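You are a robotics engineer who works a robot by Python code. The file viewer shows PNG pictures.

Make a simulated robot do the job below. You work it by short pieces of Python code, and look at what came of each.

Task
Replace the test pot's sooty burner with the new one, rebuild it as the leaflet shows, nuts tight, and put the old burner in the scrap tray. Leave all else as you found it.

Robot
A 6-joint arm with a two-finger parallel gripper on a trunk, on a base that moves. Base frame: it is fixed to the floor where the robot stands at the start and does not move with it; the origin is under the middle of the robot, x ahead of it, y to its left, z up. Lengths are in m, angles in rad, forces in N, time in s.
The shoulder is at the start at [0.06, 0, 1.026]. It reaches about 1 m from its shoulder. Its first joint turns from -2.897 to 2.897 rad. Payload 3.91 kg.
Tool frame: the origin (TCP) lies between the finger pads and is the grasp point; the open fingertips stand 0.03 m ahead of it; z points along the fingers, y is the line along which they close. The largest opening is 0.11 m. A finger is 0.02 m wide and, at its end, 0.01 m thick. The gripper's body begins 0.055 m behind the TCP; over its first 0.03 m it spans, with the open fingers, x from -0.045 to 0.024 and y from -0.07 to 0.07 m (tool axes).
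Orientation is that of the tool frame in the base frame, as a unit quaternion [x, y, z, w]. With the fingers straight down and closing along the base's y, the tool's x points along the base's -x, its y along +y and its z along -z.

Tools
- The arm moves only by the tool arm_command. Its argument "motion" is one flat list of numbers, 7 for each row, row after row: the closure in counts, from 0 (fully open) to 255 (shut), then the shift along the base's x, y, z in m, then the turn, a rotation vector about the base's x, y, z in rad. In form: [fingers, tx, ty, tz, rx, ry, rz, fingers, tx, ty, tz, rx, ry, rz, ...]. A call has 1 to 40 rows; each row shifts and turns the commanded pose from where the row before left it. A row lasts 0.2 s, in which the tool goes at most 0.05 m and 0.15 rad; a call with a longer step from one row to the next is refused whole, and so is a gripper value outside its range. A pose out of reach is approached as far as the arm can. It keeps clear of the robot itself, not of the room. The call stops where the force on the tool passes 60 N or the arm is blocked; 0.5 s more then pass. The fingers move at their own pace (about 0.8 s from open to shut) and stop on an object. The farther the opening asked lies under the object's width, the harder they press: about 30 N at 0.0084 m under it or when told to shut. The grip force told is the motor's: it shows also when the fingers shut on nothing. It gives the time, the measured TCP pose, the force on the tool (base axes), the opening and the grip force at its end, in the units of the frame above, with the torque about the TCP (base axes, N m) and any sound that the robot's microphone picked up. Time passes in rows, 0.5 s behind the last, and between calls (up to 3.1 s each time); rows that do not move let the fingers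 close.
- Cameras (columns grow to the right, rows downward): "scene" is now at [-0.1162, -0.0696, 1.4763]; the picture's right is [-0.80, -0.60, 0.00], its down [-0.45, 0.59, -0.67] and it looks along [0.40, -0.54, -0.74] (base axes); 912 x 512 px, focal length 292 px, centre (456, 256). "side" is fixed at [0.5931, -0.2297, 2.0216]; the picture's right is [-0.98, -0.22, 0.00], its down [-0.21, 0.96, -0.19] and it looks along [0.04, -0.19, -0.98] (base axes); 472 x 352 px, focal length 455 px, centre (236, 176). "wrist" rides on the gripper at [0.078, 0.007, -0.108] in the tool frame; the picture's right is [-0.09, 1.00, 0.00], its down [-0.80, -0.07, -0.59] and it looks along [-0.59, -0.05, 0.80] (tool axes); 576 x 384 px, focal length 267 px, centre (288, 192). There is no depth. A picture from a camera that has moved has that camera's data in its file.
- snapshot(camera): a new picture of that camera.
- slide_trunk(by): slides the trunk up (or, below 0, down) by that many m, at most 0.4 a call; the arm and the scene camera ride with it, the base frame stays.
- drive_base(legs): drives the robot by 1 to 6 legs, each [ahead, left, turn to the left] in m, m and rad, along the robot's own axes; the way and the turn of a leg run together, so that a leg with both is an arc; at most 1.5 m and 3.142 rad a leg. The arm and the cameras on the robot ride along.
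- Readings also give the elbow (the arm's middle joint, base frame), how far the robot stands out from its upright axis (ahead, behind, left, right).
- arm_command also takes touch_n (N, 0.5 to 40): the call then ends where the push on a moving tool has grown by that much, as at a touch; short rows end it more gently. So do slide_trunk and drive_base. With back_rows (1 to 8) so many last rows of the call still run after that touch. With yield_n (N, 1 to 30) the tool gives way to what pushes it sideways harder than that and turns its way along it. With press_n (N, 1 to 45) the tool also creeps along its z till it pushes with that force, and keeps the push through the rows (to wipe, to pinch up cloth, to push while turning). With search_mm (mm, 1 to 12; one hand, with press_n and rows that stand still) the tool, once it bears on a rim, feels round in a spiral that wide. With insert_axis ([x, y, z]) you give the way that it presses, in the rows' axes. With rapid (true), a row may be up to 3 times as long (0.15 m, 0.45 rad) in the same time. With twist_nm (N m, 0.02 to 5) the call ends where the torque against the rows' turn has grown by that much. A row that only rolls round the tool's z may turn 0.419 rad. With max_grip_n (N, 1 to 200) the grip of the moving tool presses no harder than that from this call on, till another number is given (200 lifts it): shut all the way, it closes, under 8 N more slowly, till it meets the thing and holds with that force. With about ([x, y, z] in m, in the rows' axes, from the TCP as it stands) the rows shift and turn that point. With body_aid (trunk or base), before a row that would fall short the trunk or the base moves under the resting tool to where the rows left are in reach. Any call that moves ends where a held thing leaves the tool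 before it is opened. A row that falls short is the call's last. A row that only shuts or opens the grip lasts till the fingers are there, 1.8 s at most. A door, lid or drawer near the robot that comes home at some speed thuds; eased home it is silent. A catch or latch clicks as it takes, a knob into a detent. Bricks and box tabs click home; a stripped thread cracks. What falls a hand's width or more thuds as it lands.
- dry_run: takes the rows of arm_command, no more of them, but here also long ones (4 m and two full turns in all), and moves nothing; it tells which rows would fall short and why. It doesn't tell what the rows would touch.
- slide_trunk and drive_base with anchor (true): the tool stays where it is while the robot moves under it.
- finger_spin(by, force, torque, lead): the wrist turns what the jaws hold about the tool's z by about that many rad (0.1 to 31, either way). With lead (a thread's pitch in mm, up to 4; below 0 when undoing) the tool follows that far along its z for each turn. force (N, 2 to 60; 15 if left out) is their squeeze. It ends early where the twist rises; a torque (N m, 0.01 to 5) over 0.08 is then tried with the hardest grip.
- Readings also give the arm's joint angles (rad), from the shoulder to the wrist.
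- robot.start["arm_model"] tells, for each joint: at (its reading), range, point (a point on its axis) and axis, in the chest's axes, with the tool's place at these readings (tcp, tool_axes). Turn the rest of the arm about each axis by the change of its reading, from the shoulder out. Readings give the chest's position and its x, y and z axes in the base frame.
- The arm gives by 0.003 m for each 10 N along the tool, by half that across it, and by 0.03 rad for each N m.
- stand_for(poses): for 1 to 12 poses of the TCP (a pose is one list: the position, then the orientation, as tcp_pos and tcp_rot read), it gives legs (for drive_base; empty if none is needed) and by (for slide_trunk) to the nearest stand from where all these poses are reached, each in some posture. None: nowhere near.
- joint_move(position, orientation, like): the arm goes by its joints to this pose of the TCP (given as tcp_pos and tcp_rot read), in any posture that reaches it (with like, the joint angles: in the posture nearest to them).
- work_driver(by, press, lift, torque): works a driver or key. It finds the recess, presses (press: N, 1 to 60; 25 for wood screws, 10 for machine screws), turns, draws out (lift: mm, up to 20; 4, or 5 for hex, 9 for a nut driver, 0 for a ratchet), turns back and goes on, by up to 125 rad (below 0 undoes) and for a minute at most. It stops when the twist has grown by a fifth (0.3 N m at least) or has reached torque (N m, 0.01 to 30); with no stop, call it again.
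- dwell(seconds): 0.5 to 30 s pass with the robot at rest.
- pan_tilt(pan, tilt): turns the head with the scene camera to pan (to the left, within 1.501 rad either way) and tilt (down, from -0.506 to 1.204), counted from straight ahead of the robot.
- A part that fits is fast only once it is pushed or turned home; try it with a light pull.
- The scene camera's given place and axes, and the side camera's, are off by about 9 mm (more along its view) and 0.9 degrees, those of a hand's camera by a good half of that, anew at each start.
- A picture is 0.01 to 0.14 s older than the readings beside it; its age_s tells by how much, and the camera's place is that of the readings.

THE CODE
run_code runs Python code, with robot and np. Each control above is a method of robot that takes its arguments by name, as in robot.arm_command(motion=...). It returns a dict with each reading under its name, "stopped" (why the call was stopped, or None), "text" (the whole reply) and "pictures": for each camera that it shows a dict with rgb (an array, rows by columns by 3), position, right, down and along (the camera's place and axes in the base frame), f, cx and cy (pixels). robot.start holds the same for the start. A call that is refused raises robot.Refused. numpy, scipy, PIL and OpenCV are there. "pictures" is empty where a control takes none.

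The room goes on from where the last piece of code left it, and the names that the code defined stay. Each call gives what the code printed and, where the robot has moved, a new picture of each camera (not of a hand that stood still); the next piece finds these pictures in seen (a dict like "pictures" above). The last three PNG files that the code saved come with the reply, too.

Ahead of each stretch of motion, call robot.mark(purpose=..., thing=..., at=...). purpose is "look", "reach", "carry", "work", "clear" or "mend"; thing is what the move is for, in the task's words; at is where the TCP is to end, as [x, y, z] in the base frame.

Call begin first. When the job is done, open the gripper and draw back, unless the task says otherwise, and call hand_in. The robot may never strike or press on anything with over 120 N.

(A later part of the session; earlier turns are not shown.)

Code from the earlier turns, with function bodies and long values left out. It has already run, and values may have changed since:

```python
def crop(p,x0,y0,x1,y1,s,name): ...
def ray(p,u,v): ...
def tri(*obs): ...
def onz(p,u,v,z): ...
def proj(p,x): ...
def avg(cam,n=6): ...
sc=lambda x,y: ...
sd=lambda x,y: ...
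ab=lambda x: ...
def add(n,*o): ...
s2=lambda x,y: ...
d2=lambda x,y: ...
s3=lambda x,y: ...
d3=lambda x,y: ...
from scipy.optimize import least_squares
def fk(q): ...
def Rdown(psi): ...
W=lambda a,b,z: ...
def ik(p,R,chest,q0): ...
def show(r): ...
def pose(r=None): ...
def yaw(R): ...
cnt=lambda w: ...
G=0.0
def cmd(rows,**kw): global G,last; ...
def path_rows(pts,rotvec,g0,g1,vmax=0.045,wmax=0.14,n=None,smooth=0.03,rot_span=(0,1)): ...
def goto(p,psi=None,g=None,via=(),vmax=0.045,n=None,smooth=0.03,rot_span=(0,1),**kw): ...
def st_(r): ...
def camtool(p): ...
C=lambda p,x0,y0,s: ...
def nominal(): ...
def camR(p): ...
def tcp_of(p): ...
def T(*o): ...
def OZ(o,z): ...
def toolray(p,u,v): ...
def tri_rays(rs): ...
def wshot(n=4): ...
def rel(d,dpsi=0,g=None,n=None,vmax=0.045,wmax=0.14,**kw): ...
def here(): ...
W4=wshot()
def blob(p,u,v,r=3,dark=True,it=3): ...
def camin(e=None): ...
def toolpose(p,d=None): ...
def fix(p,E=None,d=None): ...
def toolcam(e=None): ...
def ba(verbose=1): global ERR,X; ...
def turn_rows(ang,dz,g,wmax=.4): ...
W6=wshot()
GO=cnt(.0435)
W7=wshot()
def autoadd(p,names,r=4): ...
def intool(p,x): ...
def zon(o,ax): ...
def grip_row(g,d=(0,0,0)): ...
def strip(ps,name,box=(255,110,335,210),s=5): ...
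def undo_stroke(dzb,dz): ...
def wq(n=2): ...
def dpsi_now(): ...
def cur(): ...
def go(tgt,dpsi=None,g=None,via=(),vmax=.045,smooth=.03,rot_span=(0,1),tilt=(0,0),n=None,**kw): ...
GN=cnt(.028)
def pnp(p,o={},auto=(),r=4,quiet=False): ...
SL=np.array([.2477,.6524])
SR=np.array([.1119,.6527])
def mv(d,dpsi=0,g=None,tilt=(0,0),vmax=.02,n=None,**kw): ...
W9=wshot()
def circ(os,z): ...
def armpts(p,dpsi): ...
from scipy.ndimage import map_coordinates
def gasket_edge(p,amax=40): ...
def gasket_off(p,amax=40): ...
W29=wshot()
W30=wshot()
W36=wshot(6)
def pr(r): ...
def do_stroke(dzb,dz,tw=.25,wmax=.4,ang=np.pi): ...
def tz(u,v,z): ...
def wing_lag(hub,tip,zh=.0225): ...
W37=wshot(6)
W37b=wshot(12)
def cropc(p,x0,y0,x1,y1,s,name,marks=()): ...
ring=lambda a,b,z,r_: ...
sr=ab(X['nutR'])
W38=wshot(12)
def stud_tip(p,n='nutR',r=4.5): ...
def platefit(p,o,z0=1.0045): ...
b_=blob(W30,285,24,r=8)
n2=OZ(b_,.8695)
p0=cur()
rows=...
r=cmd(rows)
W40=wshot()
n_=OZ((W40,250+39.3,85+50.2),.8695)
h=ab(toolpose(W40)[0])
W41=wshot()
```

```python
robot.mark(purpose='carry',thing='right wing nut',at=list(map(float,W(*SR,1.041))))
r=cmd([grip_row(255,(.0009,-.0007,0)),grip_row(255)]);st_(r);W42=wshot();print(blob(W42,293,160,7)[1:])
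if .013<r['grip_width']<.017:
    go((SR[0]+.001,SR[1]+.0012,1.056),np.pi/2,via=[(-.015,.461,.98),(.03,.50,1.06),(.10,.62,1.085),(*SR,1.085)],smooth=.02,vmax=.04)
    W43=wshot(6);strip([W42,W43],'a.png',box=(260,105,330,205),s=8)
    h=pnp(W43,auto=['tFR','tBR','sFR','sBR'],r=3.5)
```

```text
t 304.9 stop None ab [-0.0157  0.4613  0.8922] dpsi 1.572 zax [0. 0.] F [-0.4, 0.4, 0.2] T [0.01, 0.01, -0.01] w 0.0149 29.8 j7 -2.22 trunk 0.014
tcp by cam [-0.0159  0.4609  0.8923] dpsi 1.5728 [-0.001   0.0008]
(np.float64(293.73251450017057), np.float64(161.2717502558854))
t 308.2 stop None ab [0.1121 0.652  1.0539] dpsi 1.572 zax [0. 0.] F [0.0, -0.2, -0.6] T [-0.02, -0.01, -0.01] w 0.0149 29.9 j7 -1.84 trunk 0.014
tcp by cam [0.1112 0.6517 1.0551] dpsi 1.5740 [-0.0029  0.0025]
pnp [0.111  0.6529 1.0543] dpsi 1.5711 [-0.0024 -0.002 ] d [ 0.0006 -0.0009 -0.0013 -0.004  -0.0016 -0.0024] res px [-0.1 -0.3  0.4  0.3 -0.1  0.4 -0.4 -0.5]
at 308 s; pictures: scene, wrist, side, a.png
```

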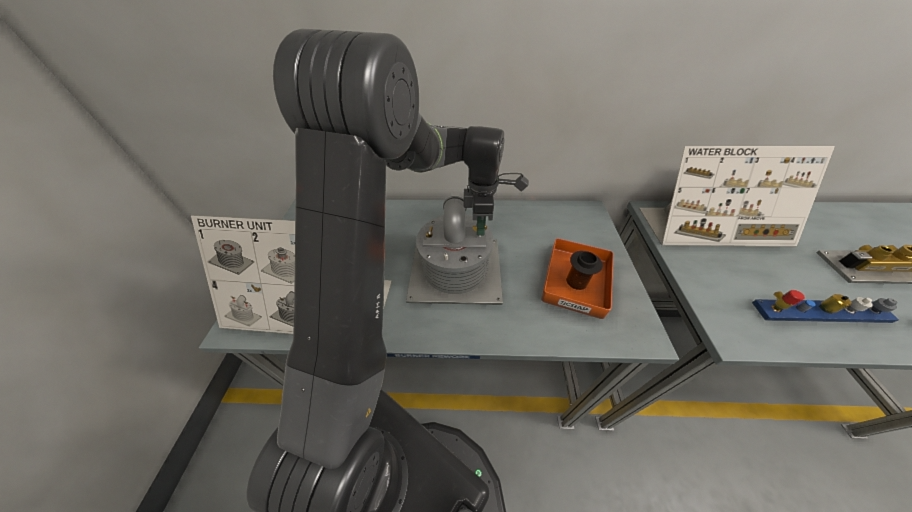

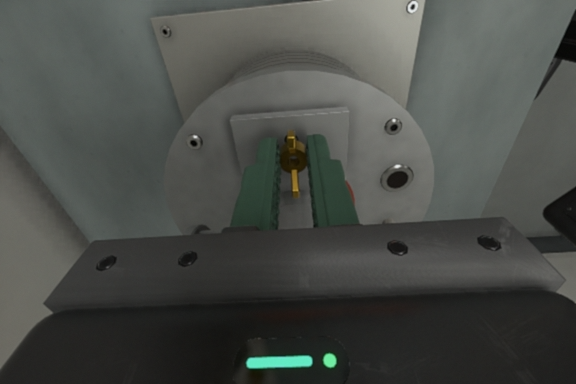

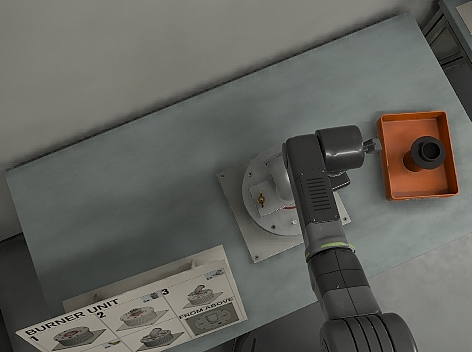

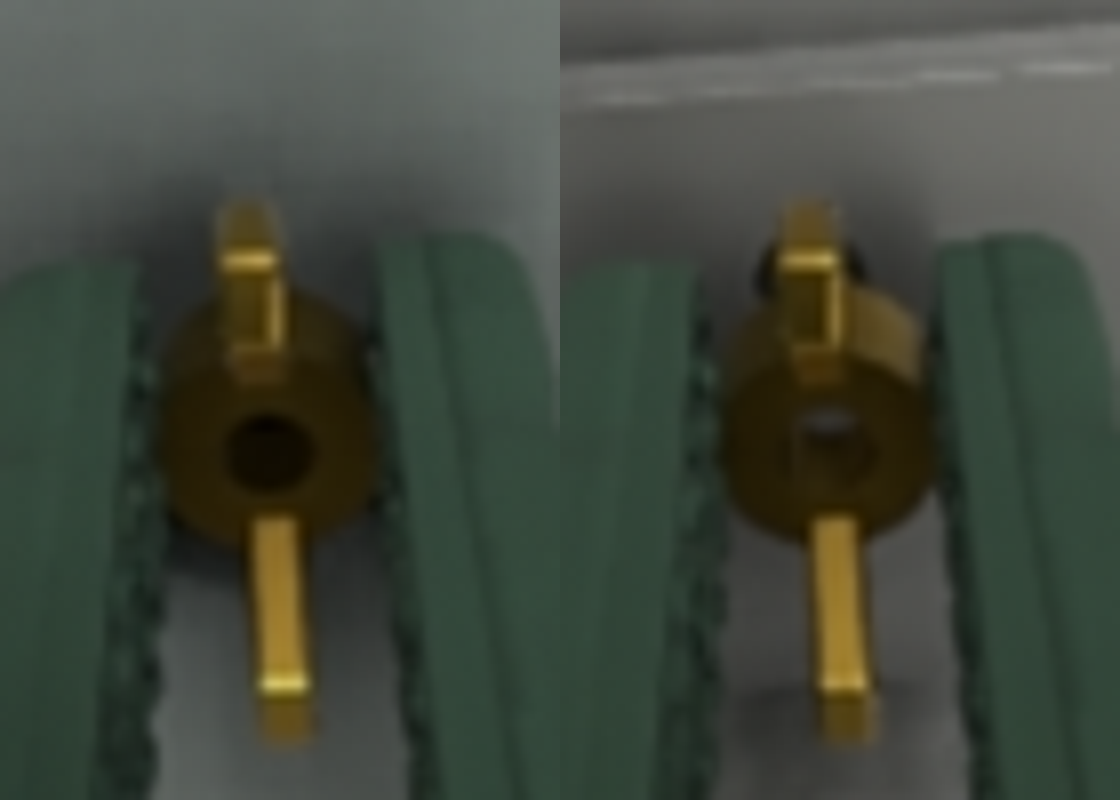

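```python
r=cmd([grip_row(255,(-.0004,.0002,-.001))]+[grip_row(255,(0,0,-.001))]*18,touch_n=7);st_(r)
W44=wshot(6);h=pnp(W44,auto=['tFR','tBR'],r=4);strip([W43,W44,W36],'a.png',box=(260,105,330,205),s=8)
```

```text
t 310.6 stop stopped in row 9: the force on the tool changed by as much as was asked; the commanded pose now lies on the row's line, as far along as the tool got ab [0.1112 0.6531 1.0512] dpsi 1.574 zax [-0.0057 -0.0018] F [-0.8, -0.2, 0.4] T [-0.01, 0.02, 0.0] w 0.0149 30.3 j7 -1.836 trunk 0.014
tcp by cam [0.1118 0.654  1.0519] dpsi 1.5730 [-0.0031 -0.0031]
pnp [0.1117 0.654  1.0517] dpsi 1.5739 [-0.0039 -0.0042] d [-0.      0.0001 -0.0006 -0.0005 -0.0004  0.0015] res px [-0.1 -0.2  0.1  0.2]
at 311 s; pictures: scene, wrist, side, a.png
```

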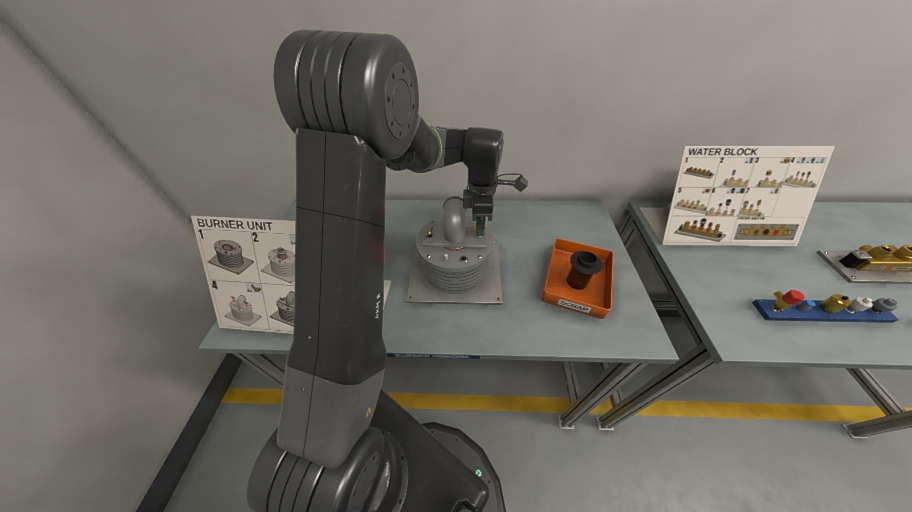

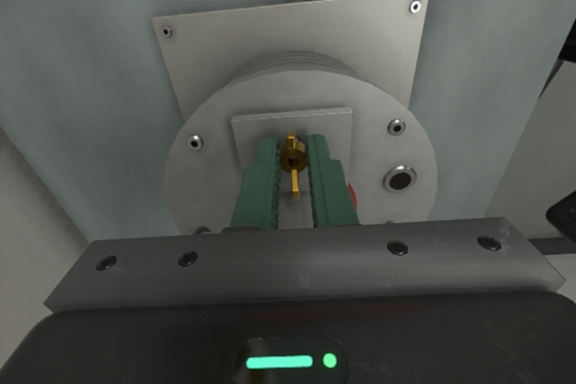

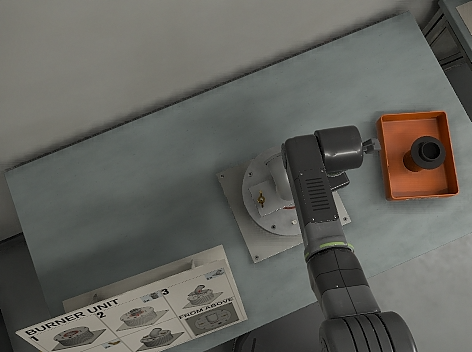

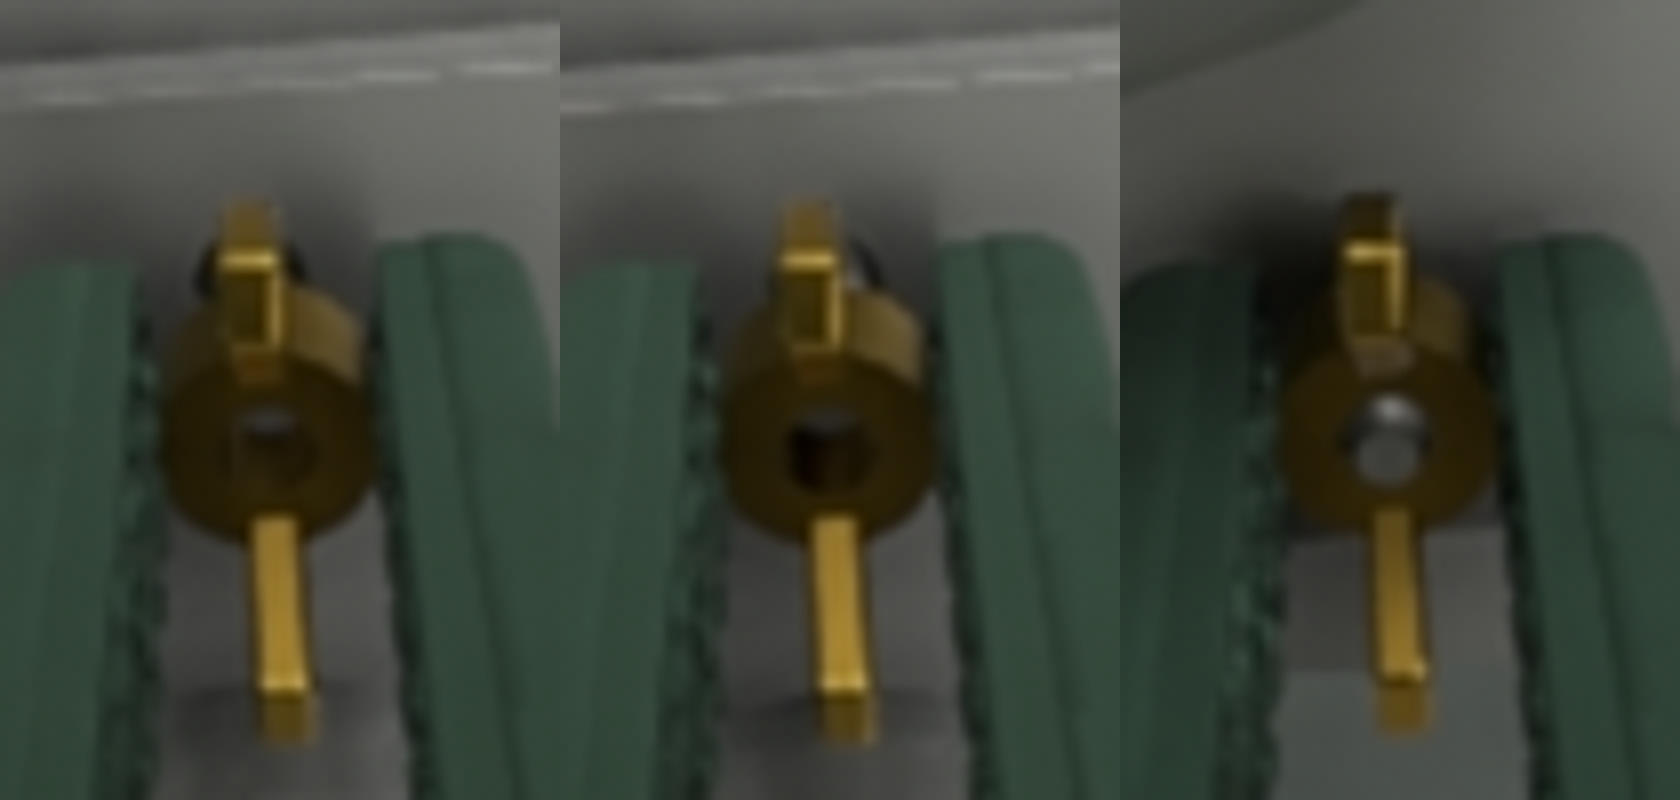

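```python
r=cmd([grip_row(255,(-.0010,-.0008,0)),grip_row(255)]);st_(r)
W45=wshot(4);h=pnp(W45,auto=['tFR','tBR'],r=4)
e=np.array([.1107,.6532])-h[:2];print(e)
if np.linalg.norm(e)<.0008:
    r=cmd([grip_row(255,(*(e*.7),-.001))]+[grip_row(255,(0,0,-.001))]*16,touch_n=7);st_(r)
    W46=wshot(6);h=pnp(W46,auto=['tFR','tBR'],r=4);strip([W45,W46,W36],'a.png',box=(260,105,330,205),s=8)
```

```text
t 311.0 stop None ab [0.1112 0.653  1.0513] dpsi 1.574 zax [-0.0038 -0.0012] F [-0.2, -1.0, 0.7] T [-0.02, 0.0, -0.01] w 0.0149 29.7 j7 -1.836 trunk 0.014
tcp by cam [0.1119 0.6539 1.052 ] dpsi 1.5730 [-0.003  -0.0029]
pnp [0.1118 0.6538 1.052 ] dpsi 1.5738 [-0.0038 -0.004 ] d [-0.0001  0.0002 -0.0005 -0.0005 -0.0004  0.0015] res px [-0.  -0.2  0.1  0.2]
[-0.0011 -0.0006]
at 311 s; pictures: scene, wrist, side
```

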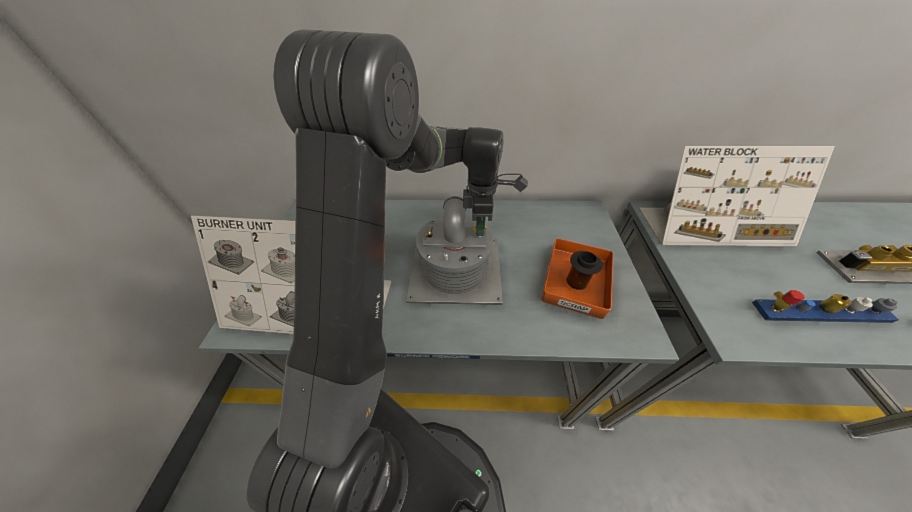

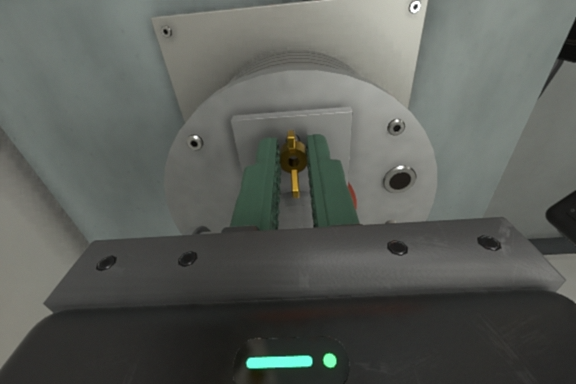

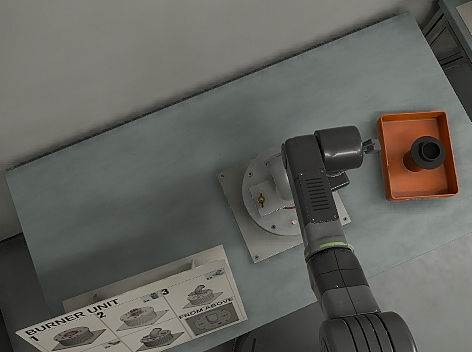

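```python
W45=wshot(4);h=pnp(W45,auto=['tFR','tBR'],r=4)
e=np.array([.1107,.6532])-h[:2];print(e)
if np.linalg.norm(e)>.0006:
    r=cmd([grip_row(255,(*(e*.6),.0007)),grip_row(255),grip_row(255)]);st_(r)
    W45=wshot(4);h=pnp(W45,auto=['tFR','tBR'],r=4)
    e=np.array([.1107,.6532])-h[:2];print(e)
```

```text
tcp by cam [0.1119 0.6539 1.052 ] dpsi 1.5730 [-0.003  -0.0029]
pnp [0.1118 0.6538 1.052 ] dpsi 1.5738 [-0.0038 -0.004 ] d [-0.0001  0.0002 -0.0005 -0.0005 -0.0004  0.0015] res px [-0.  -0.2  0.1  0.2]
[-0.0011 -0.0006]
t 311.8 stop None ab [0.111  0.6547 1.0532] dpsi 1.566 zax [-0.0032 -0.0031] F [0.5, -1.0, -0.4] T [0.0, 0.04, 0.01] w 0.0149 29.9 j7 -1.829 trunk 0.014
tcp by cam [0.1112 0.6533 1.0521] dpsi 1.5641 [-0.0047 -0.0006]
pnp [0.1108 0.6537 1.053 ] dpsi 1.5654 [-0.0053 -0.002 ] d [-0.0001 -0.0004  0.0004 -0.0009 -0.0005  0.002 ] res px [ 0.  -0.2 -0.   0.3]
[-0.0001 -0.0005]
at 312 s; pictures: scene, wrist, side
```

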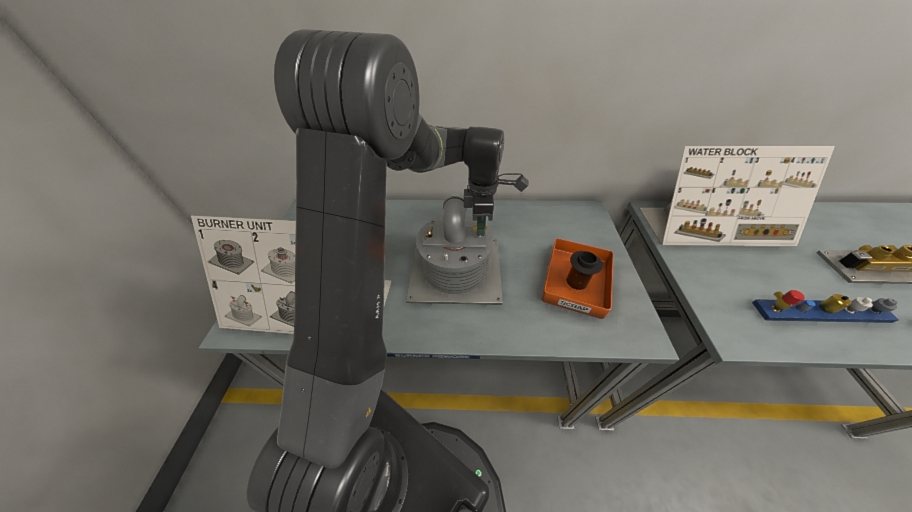

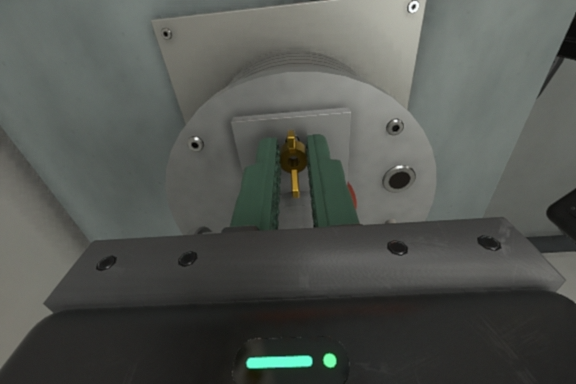

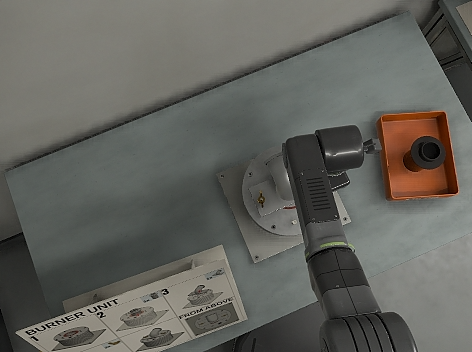

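```python
r=cmd([grip_row(255,(0,-.0002,-.001))]+[grip_row(255,(0,0,-.001))]*17,touch_n=7);st_(r)
W46=wshot(6);h=pnp(W46,auto=['tFR','tBR'],r=4);strip([W45,W46,W36],'a.png',box=(260,105,330,205),s=8)
```

```text
t 315.4 stop stopped in row 16: the force on the tool changed by as much as was asked; the commanded pose now lies on the row's line, as far along as the tool got ab [0.1107 0.6543 1.0408] dpsi 1.566 zax [-0.0032 -0.0031] F [-1.6, -0.2, -0.8] T [-0.03, -0.01, 0.02] w 0.0149 30.0 j7 -1.829 trunk 0.014
tcp by cam [0.1105 0.653  1.0409] dpsi 1.5651 [-0.0036 -0.0013]
pnp [0.1106 0.6535 1.0407] dpsi 1.5656 [-0.0043 -0.0024] d [ 0.0004 -0.0002 -0.0007 -0.0006 -0.0004  0.0012] res px [-0.1 -0.1  0.1  0.1]
at 315 s; pictures: scene, wrist, side, a.png
```

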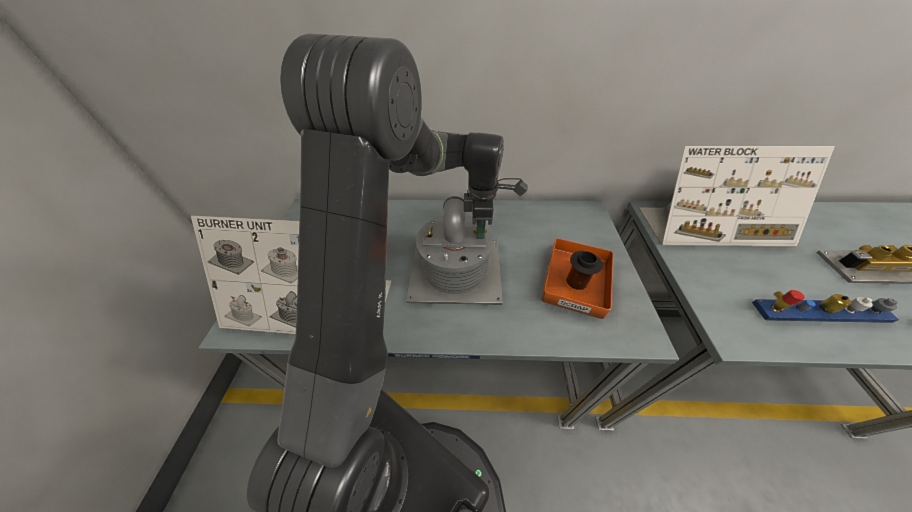

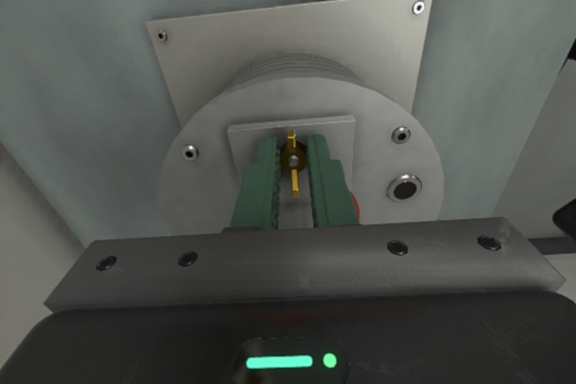

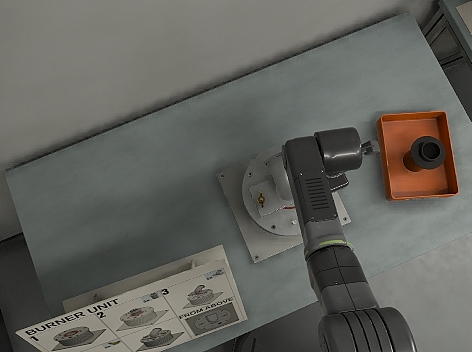

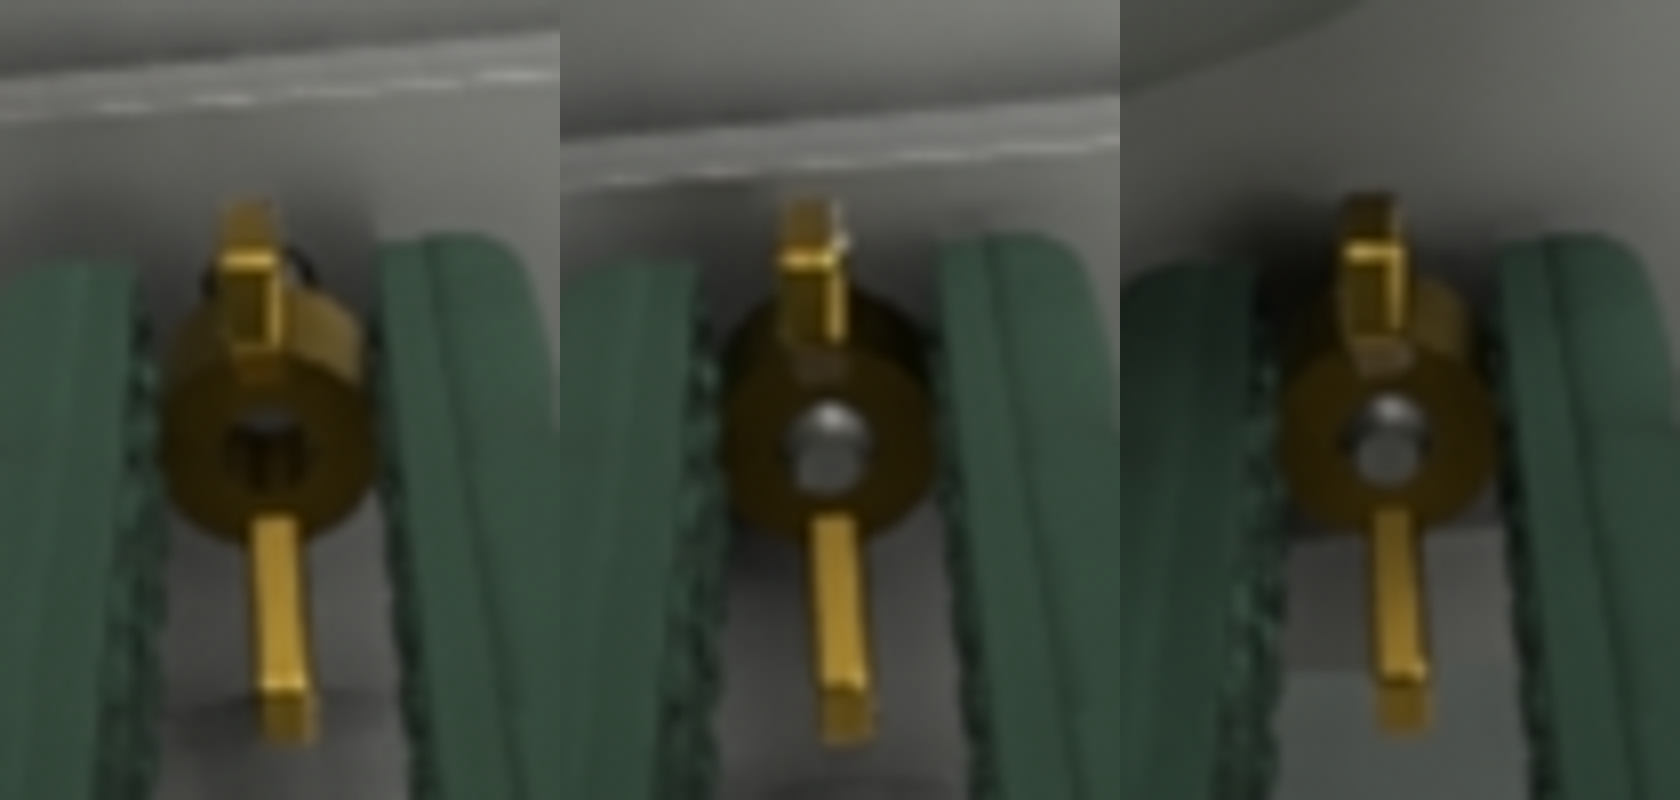

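```python
robot.mark(purpose='work',thing='right wing nut',at=list(map(float,W(*SR,1.036))))
ab_=[float(x) for x in W(.0012,-.0001,0)]
try: r=cmd([grip_row(255,(0,0,-.0013))]+turn_rows(-np.pi,-.0005,255,.3),twist_nm=.25,about=ab_)
except robot.Refused as e:
    print(e);r=cmd([grip_row(255,(0,0,-.0013))]+turn_rows(-np.pi,-.0005,255,.145),twist_nm=.25,about=ab_)
pr(r);ims=[wq()];nR=1
if not r['stopped']:
    r=cmd([grip_row(GO),grip_row(GO,(-.0012,0,.001))]+turn_rows(np.pi,0,GO)+[grip_row(255)]);pr(r);ims.append(wq())
    if r['grip_width']<.016:
        r=cmd(turn_rows(-np.pi,-.0008,255),twist_nm=.2);pr(r);ims.append(wq());nR=2
strip(ims,'a.png',box=(260,105,330,205),s=7)
```

```text
318.4 None [0.1138 0.6532 1.0405] dpsi -1.57 [2.7, 1.9, 2.0] -0.02 0.0149 []
322.9 None [0.1124 0.6532 1.0403] dpsi 1.57 [0.8, 1.2, -0.3] -0.04 0.0149 []
325.2 None [0.1125 0.6533 1.0398] dpsi -1.58 [1.4, -2.7, 2.0] 0.04 0.0149 []
at 325 s; pictures: scene, wrist, side, a.png
```

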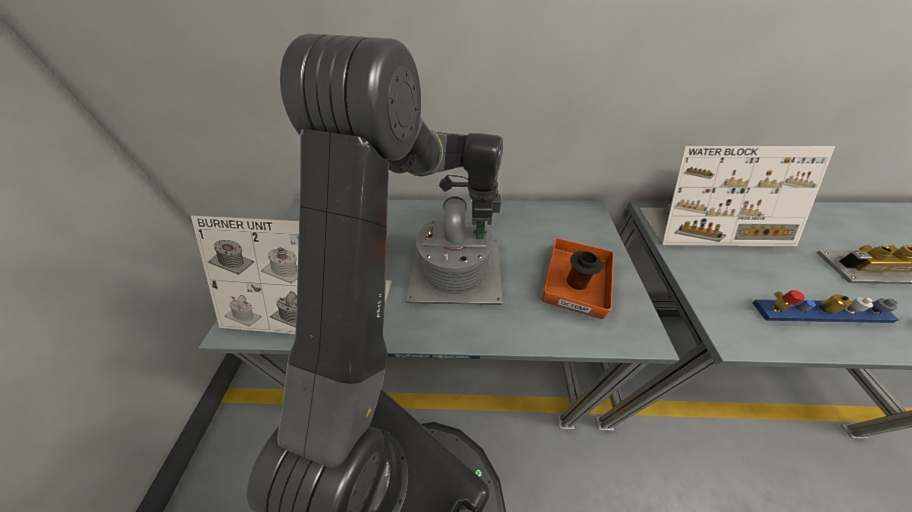

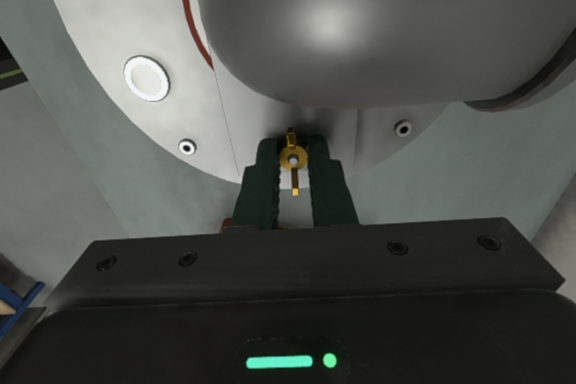

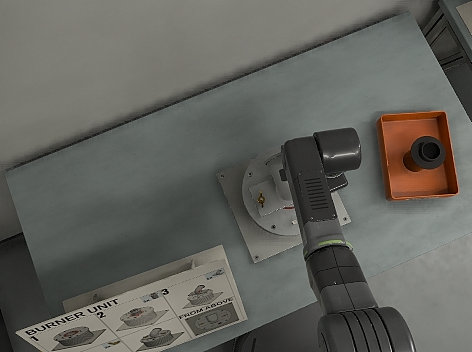

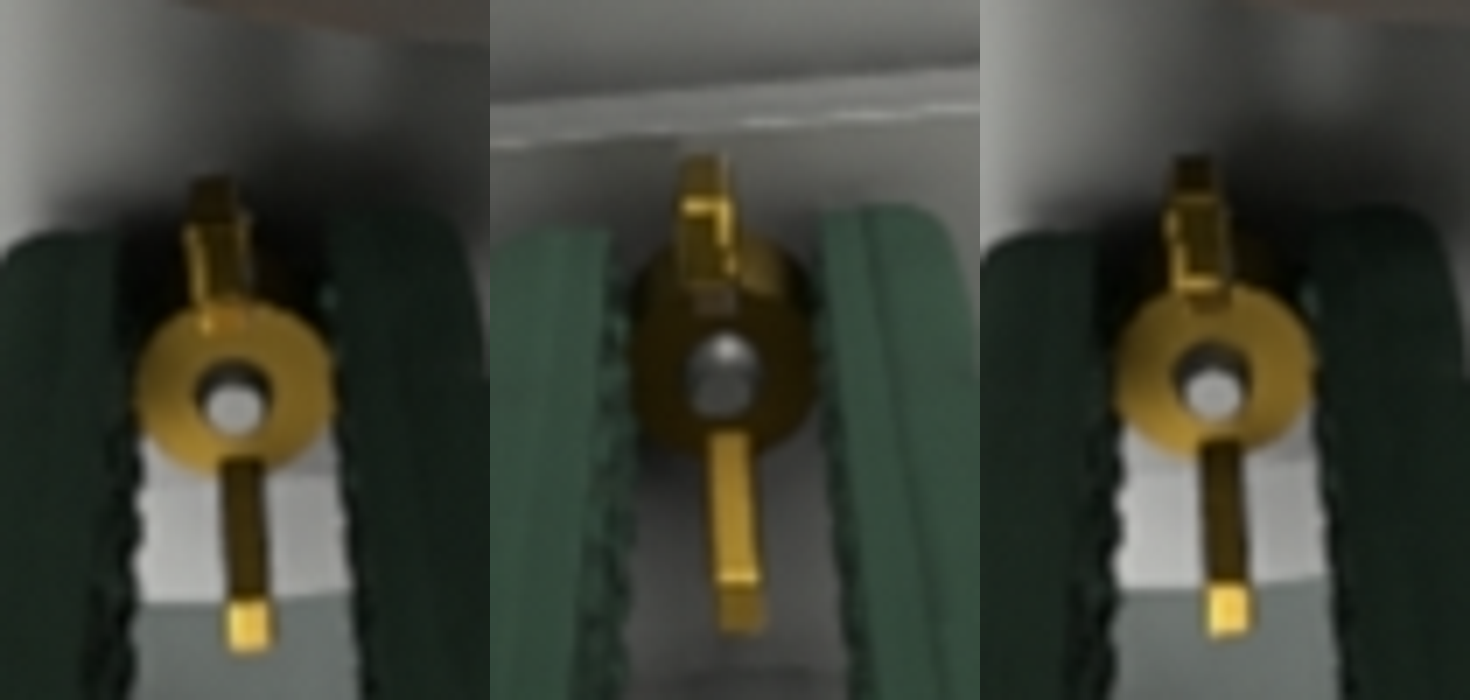

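```python
ims=[]
while nR<8:
    r=do_stroke(0.0001,-.0006,tw=.15);ims.append(wq());nR+=1
    if r['stopped'] or r['grip_width']>.016 or r['grip_width']<.0145: break
print(nR);strip(ims+[W9],'a.png',box=(270,115,320,205),s=5)
```

```text
331.5 None [0.1126 0.6532 1.0385] dpsi -1.58 [3.5, -2.9, 0.2] 0.03 0.0149 []
337.6 None [0.1128 0.653  1.0384] dpsi -1.58 [2.7, 2.3, -0.7] 0.03 0.0149 []
343.9 None [0.1132 0.654  1.0381] dpsi -1.57 [1.5, -2.1, 0.0] 0.03 0.0149 []
350.5 None [0.1124 0.6527 1.0369] dpsi -1.58 [3.4, -1.6, 1.2] 0.07 0.0149 []
357.9 None [0.1143 0.6537 1.0368] dpsi -1.58 [4.6, 1.3, 0.9] 0.04 0.0142 []
7
at 358 s; pictures: scene, wrist, side, a.png
```

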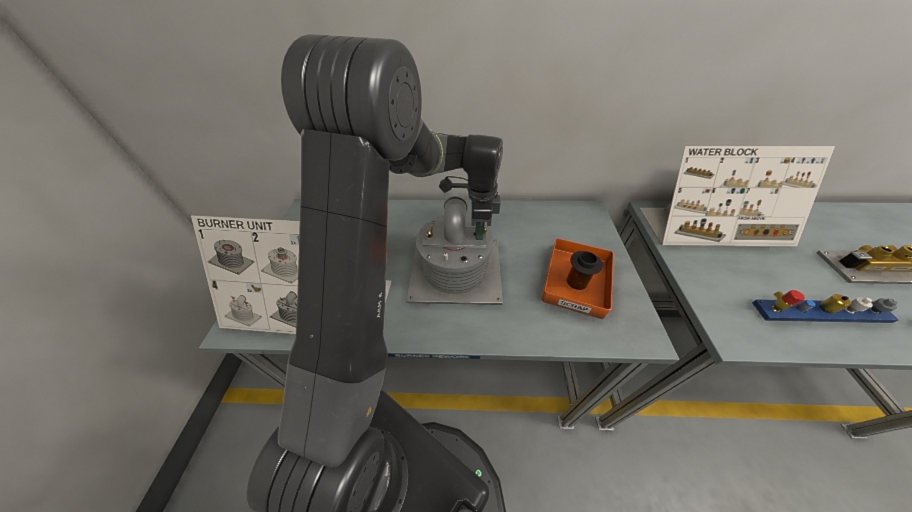

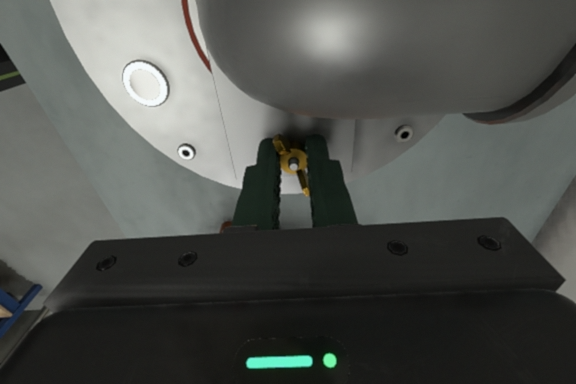

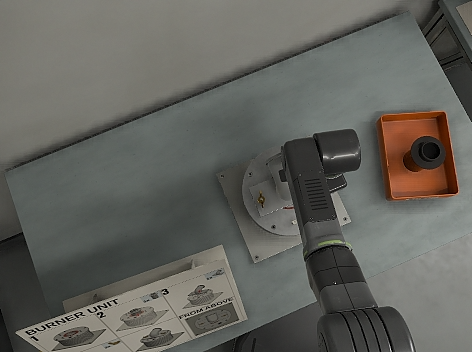

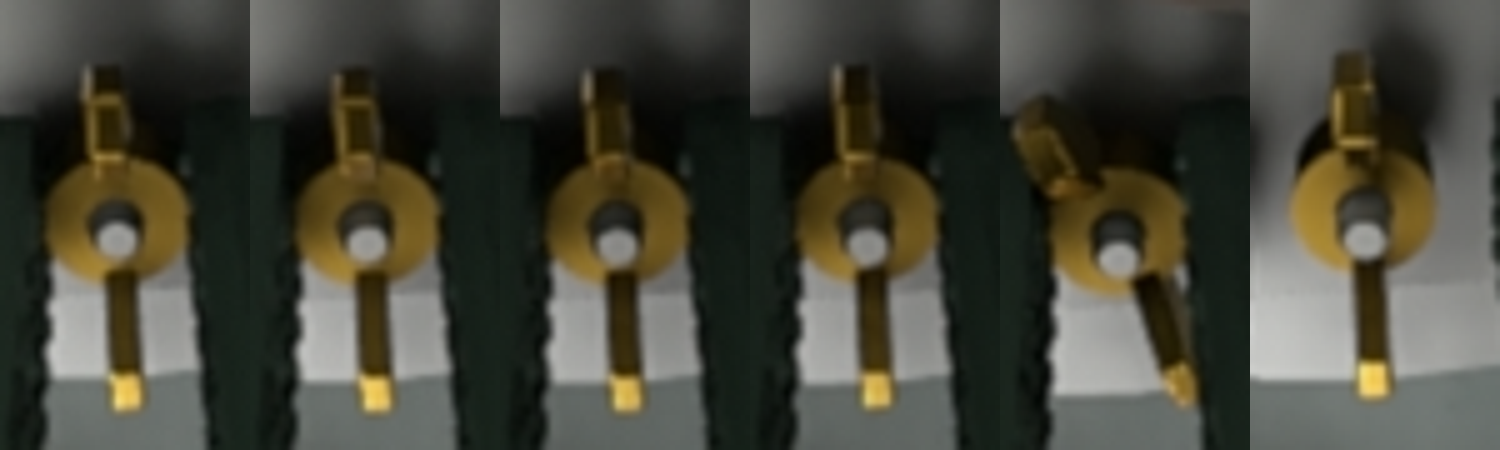

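```python
ims=ims[-1:]
r=do_stroke(0.0003,-.0005,tw=.15);ims.append(wq());nR+=1
if not r['stopped'] and r['grip_width']<.016:
    r=do_stroke(0.0002,-.0004,tw=.12,wmax=.15,ang=2.9);ims.append(wq(4));nR+=1
print(nR);strip(ims+[W9],'a.png',box=(265,115,325,205),s=7)
```

```text
366.0 stopped in row 6: the torque grew by the amount asked; the commanded pose is now the measured one [0.1124 0.6535 1.0358] dpsi -0.12 [-0.1, 0.0, 0.2] -0.05 0.0142 []
8
at 366 s; pictures: scene, wrist, side, a.png
```

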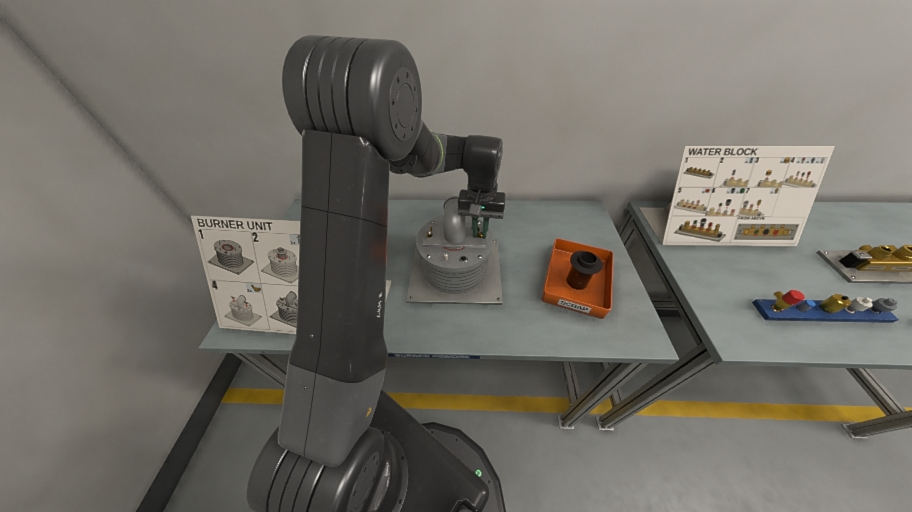

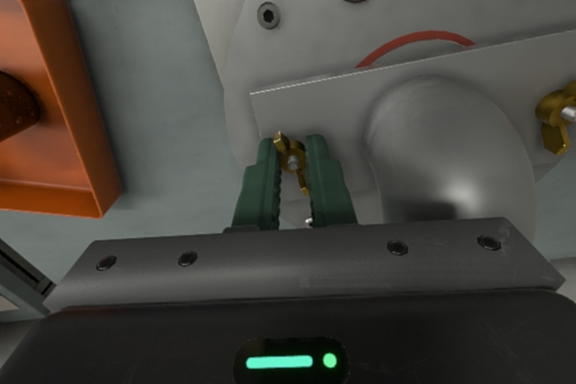

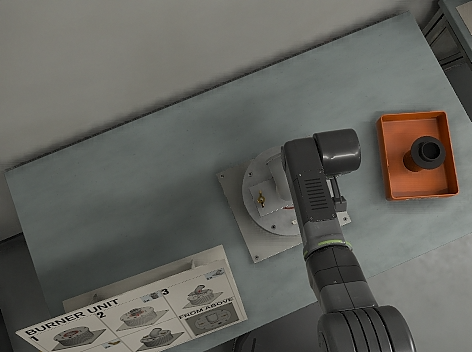

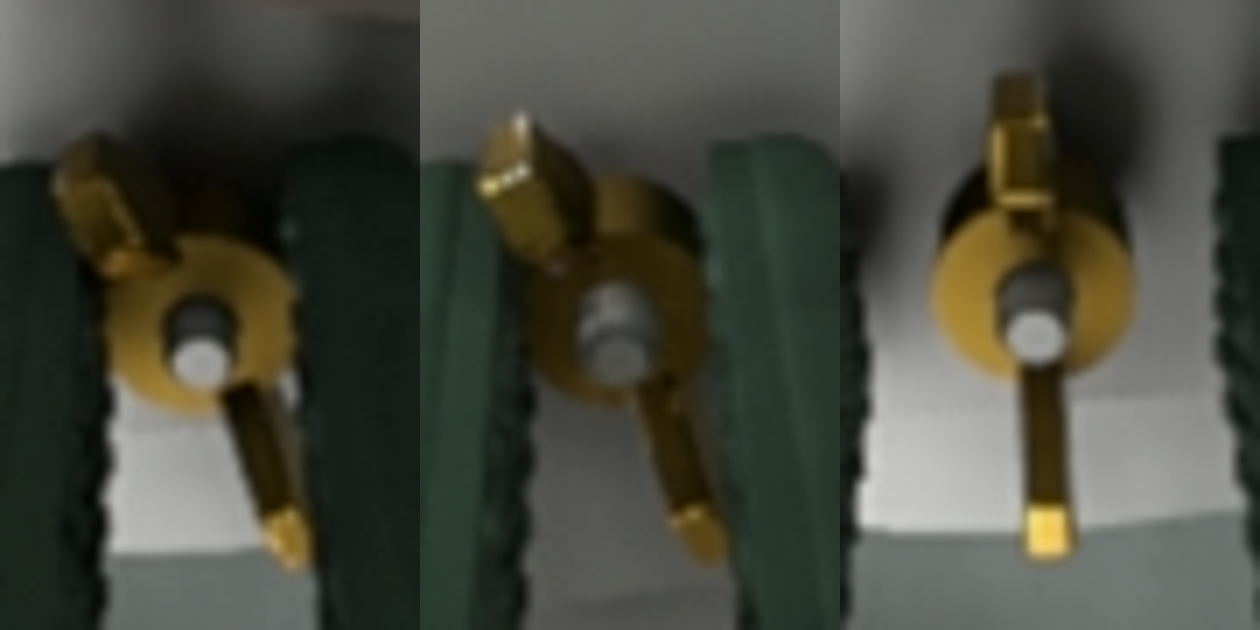

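```python
W47=wshot(8)
r=cmd([[255,0,0,0,0,0,-.1]]*26,twist_nm=.2);pr(r);ims.append(wq(4))
strip(ims[-2:]+[W9],'a.png',box=(265,115,325,205),s=7)
```

```text
tcp by cam [0.1118 0.6522 1.0359] dpsi -0.1159 [-0.003   0.0004]
366.9 stopped in row 3: the torque grew by the amount asked; the commanded pose is now the measured one [0.1124 0.6537 1.0358] dpsi -0.21 [-0.7, 0.2, 0.6] -0.08 0.0142 []
at 367 s; pictures: scene, wrist, side, a.png
```

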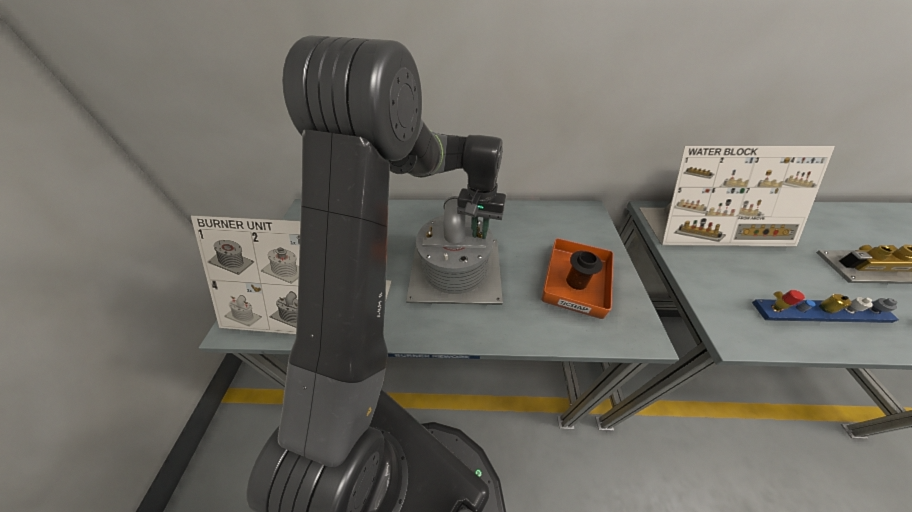

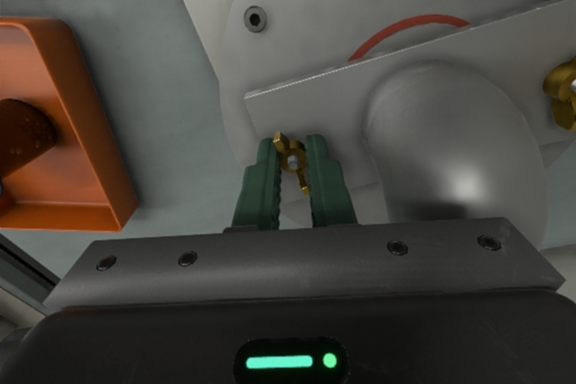

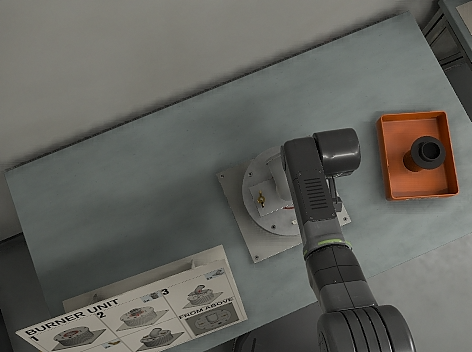

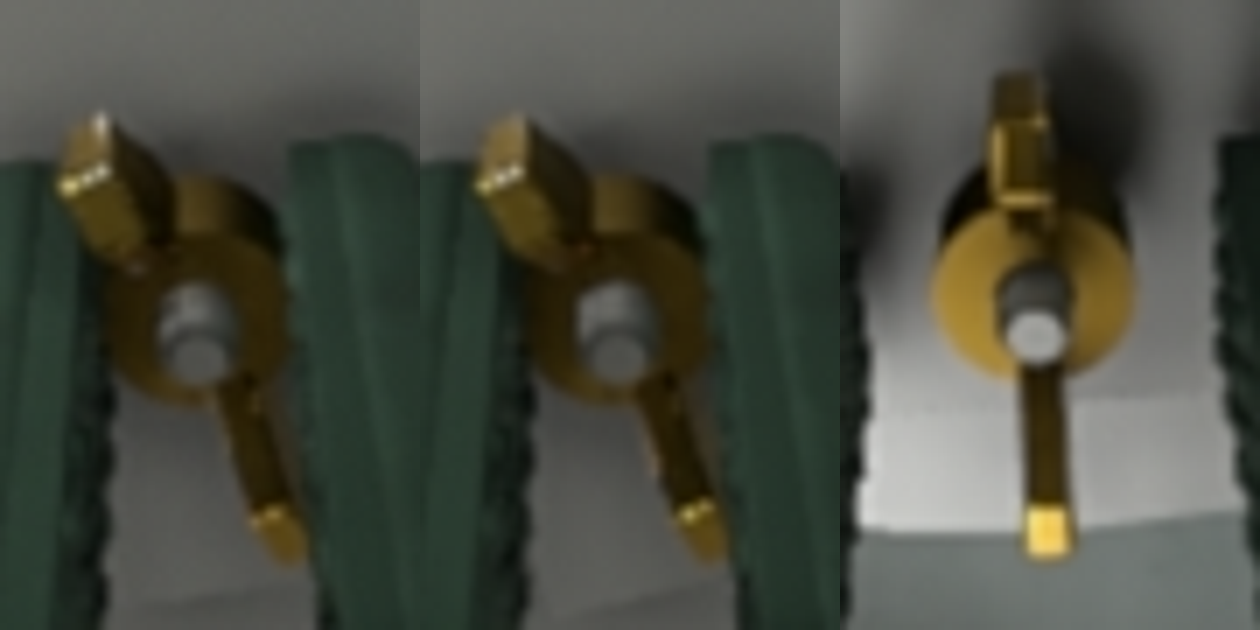

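```python
from scipy.ndimage import gaussian_filter1d
TC=toolcam()
def edgefit(p,c0,z,r0,angs,feat,span=.0011):
    im=p['rgb'].astype(float);F={'y':im[...,0]-im[...,2],'b':im[...,2],'g':im.mean(2)}[feat]
    c=np.array(c0,float)
    for it in range(3):
        pts=[]
        for t in np.radians(angs):
            rs=np.linspace(r0-span,r0+span,61);P_=np.c_[c[0]+rs*np.cos(t),c[1]+rs*np.sin(t),np.full(61,z)];uv=proj(TC,P_)
            v=map_coordinates(F,[uv[:,1]-.5,uv[:,0]-.5],order=3);g=np.clip(-np.gradient(v),0,None);g=np.clip(g-.4*g.max(),0,None)
            pts.append((P_[:,:2]*g[:,None]).sum(0)/g.sum())
        pts=np.array(pts);s=least_squares(lambda x:np.linalg.norm(pts-x[:2],axis=1)-x[2],[*c,r0],loss='soft_l1',f_scale=1e-4,x_scale=1e-3);c=s.x[:2]
    return c,s.x[2],np.std(s.fun)
def protr(p,lag,hub_uv,label):
    zh=.0225;c0=tz(*hub_uv,zh)[:2];w=-np.degrees(lag)
    angs=[a for a in range(0,360,5) if min(abs((a-w+180)%360-180),99)>45 and abs((a-w)%360-180)>22]
    c,r_,e=edgefit(p,c0,zh,.008,angs,'y')
    c2,r2,e2=edgefit(p,c,zh-.0062,.0022,range(0,360,15),'b',.0009)
    cam=TC['position'];dz=(c[0]-c2[0])*(zh-.0062-cam[2])/(cam[0]-c[0])
    print(label,'hub',c,round(r_,5),round(e,5),'stud',c2,round(r2,5),round(e2,5),'protrusion mm %.2f'%(6.2+dz*1000))
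protr(W4,0,(293,159.2),'L start');protr(W9,0,(292.7,157),'R start');protr(ims[0],.41,(293.7,161),'R 6.87pi')
protr(W47,.41,(293.4,160),'R 7.41pi');protr(ims[-1],.41,(293.4,160),'R 7.44pi')
protr(W7,np.pi/2,(295.3,160.2),'L start-pi');protr(W38,-.6,(294,156),'L now');protr(W37b,0,(293,156),'L now+2.55')
protr(W6,0,(293.4,158.6),'L start-pi b');protr(W36,0,(293.4,160),'L 0');protr(W46,0,(293.4,161),'R 0')
```

```text
L start hub [-0.     -0.0001] 0.00822 7e-05 stud [-0.0002 -0.0002] 0.00219 6e-05 protrusion mm 6.57
R start hub [ 0.0014 -0.0001] 0.00795 0.0001 stud [ 0.0011 -0.    ] 0.00218 9e-05 protrusion mm 6.65
R 6.87pi hub [-0.0017  0.0002] 0.0079 0.00026 stud [-0.0013  0.0002] 0.00213 0.00013 protrusion mm 5.43
R 7.41pi hub [-0.0014  0.0002] 0.00773 0.00032 stud [-0.0012  0.    ] 0.00216 0.00013 protrusion mm 5.74
R 7.44pi hub [-0.0014  0.0002] 0.00772 0.00032 stud [-0.001  0.   ] 0.00216 9e-05 protrusion mm 5.60
code86:12: RuntimeWarning: invalid value encountered in divide
  pts.append((P_[:,:2]*g[:,None]).sum(0)/g.sum())
Traceback (most recent call last):
  File "code86", line 24, in <module>
    protr(W7,np.pi/2,(295.3,160.2),'L start-pi');protr(W38,-.6,(294,156),'L now');protr(W37b,0,(293,156),'L now+2.55')
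    ~~~~~^^^^^^^^^^^^^^^^^^^^^^^^^^^^^^^^^^^^^^^
  File "code86", line 18, in protr
    c,r_,e=edgefit(p,c0,zh,.008,angs,'y')
           ~~~~~~~^^^^^^^^^^^^^^^^^^^^^^^
  File "code86", line 13, in edgefit
    pts=np.array(pts);s=least_squares(lambda x:np.linalg.norm(pts-x[:2],axis=1)-x[2],[*c,r0],loss='soft_l1',f_scale=1e-4,x_scale=1e-3);c=s.x[:2]
                        ~~~~~~~~~~~~~^^^^^^^^^^^^^^^^^^^^^^^^^^^^^^^^^^^^^^^^^^^^^^^^^^^^^^^^^^^^^^^^^^^^^^^^^^^^^^^^^^^^^^^^^^^^^^^^^
ValueError: Residuals are not finite in the initial point.
at 367 s; pictures: none, as the robot has not moved
```

```python
yawR=dpsi_now();print(yawR)
robot.mark(purpose='mend',thing='left wing nut',at=list(map(float,W(*SL,1.0365))))
GM=cnt(.034)
r=cmd([grip_row(GM)])
go((SL[0]+.0008,SL[1]+.0008,1.060),-.27,via=[(.1122,.653,1.075),(.135,.598,1.08),(.225,.598,1.08),(.248,.652,1.078)],smooth=.012,vmax=.035,rot_span=(.2,.8))
W48=wshot();h=pnp(W48,auto=['tFL'],r=6);crop(W48,240,90,350,190,8,'a.png');print((proj(fix(W48),X['nutL'])-[240,90])*8)
```

```text
-0.21394425420680285
t 370.2 stop None ab [0.2478 0.6512 1.0578] dpsi -0.272 zax [-0.0072  0.0002] F [0.7, 0.6, 0.3] T [-0.03, -0.03, 0.0] w 0.0339 0.1 j7 0.253 trunk 0.014
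tcp by cam [0.2479 0.6512 1.057 ] dpsi -0.2711 [-0.0067 -0.0013]
pnp [0.247  0.6509 1.0576] dpsi -0.2715 [-0.0072 -0.0001] d [-0.0007 -0.0003  0.0001 -0.0001  0.0002  0.0002] res px [-0.  0.]
[441.7195 465.5786]
at 370 s; pictures: scene, wrist, side, a.png
```

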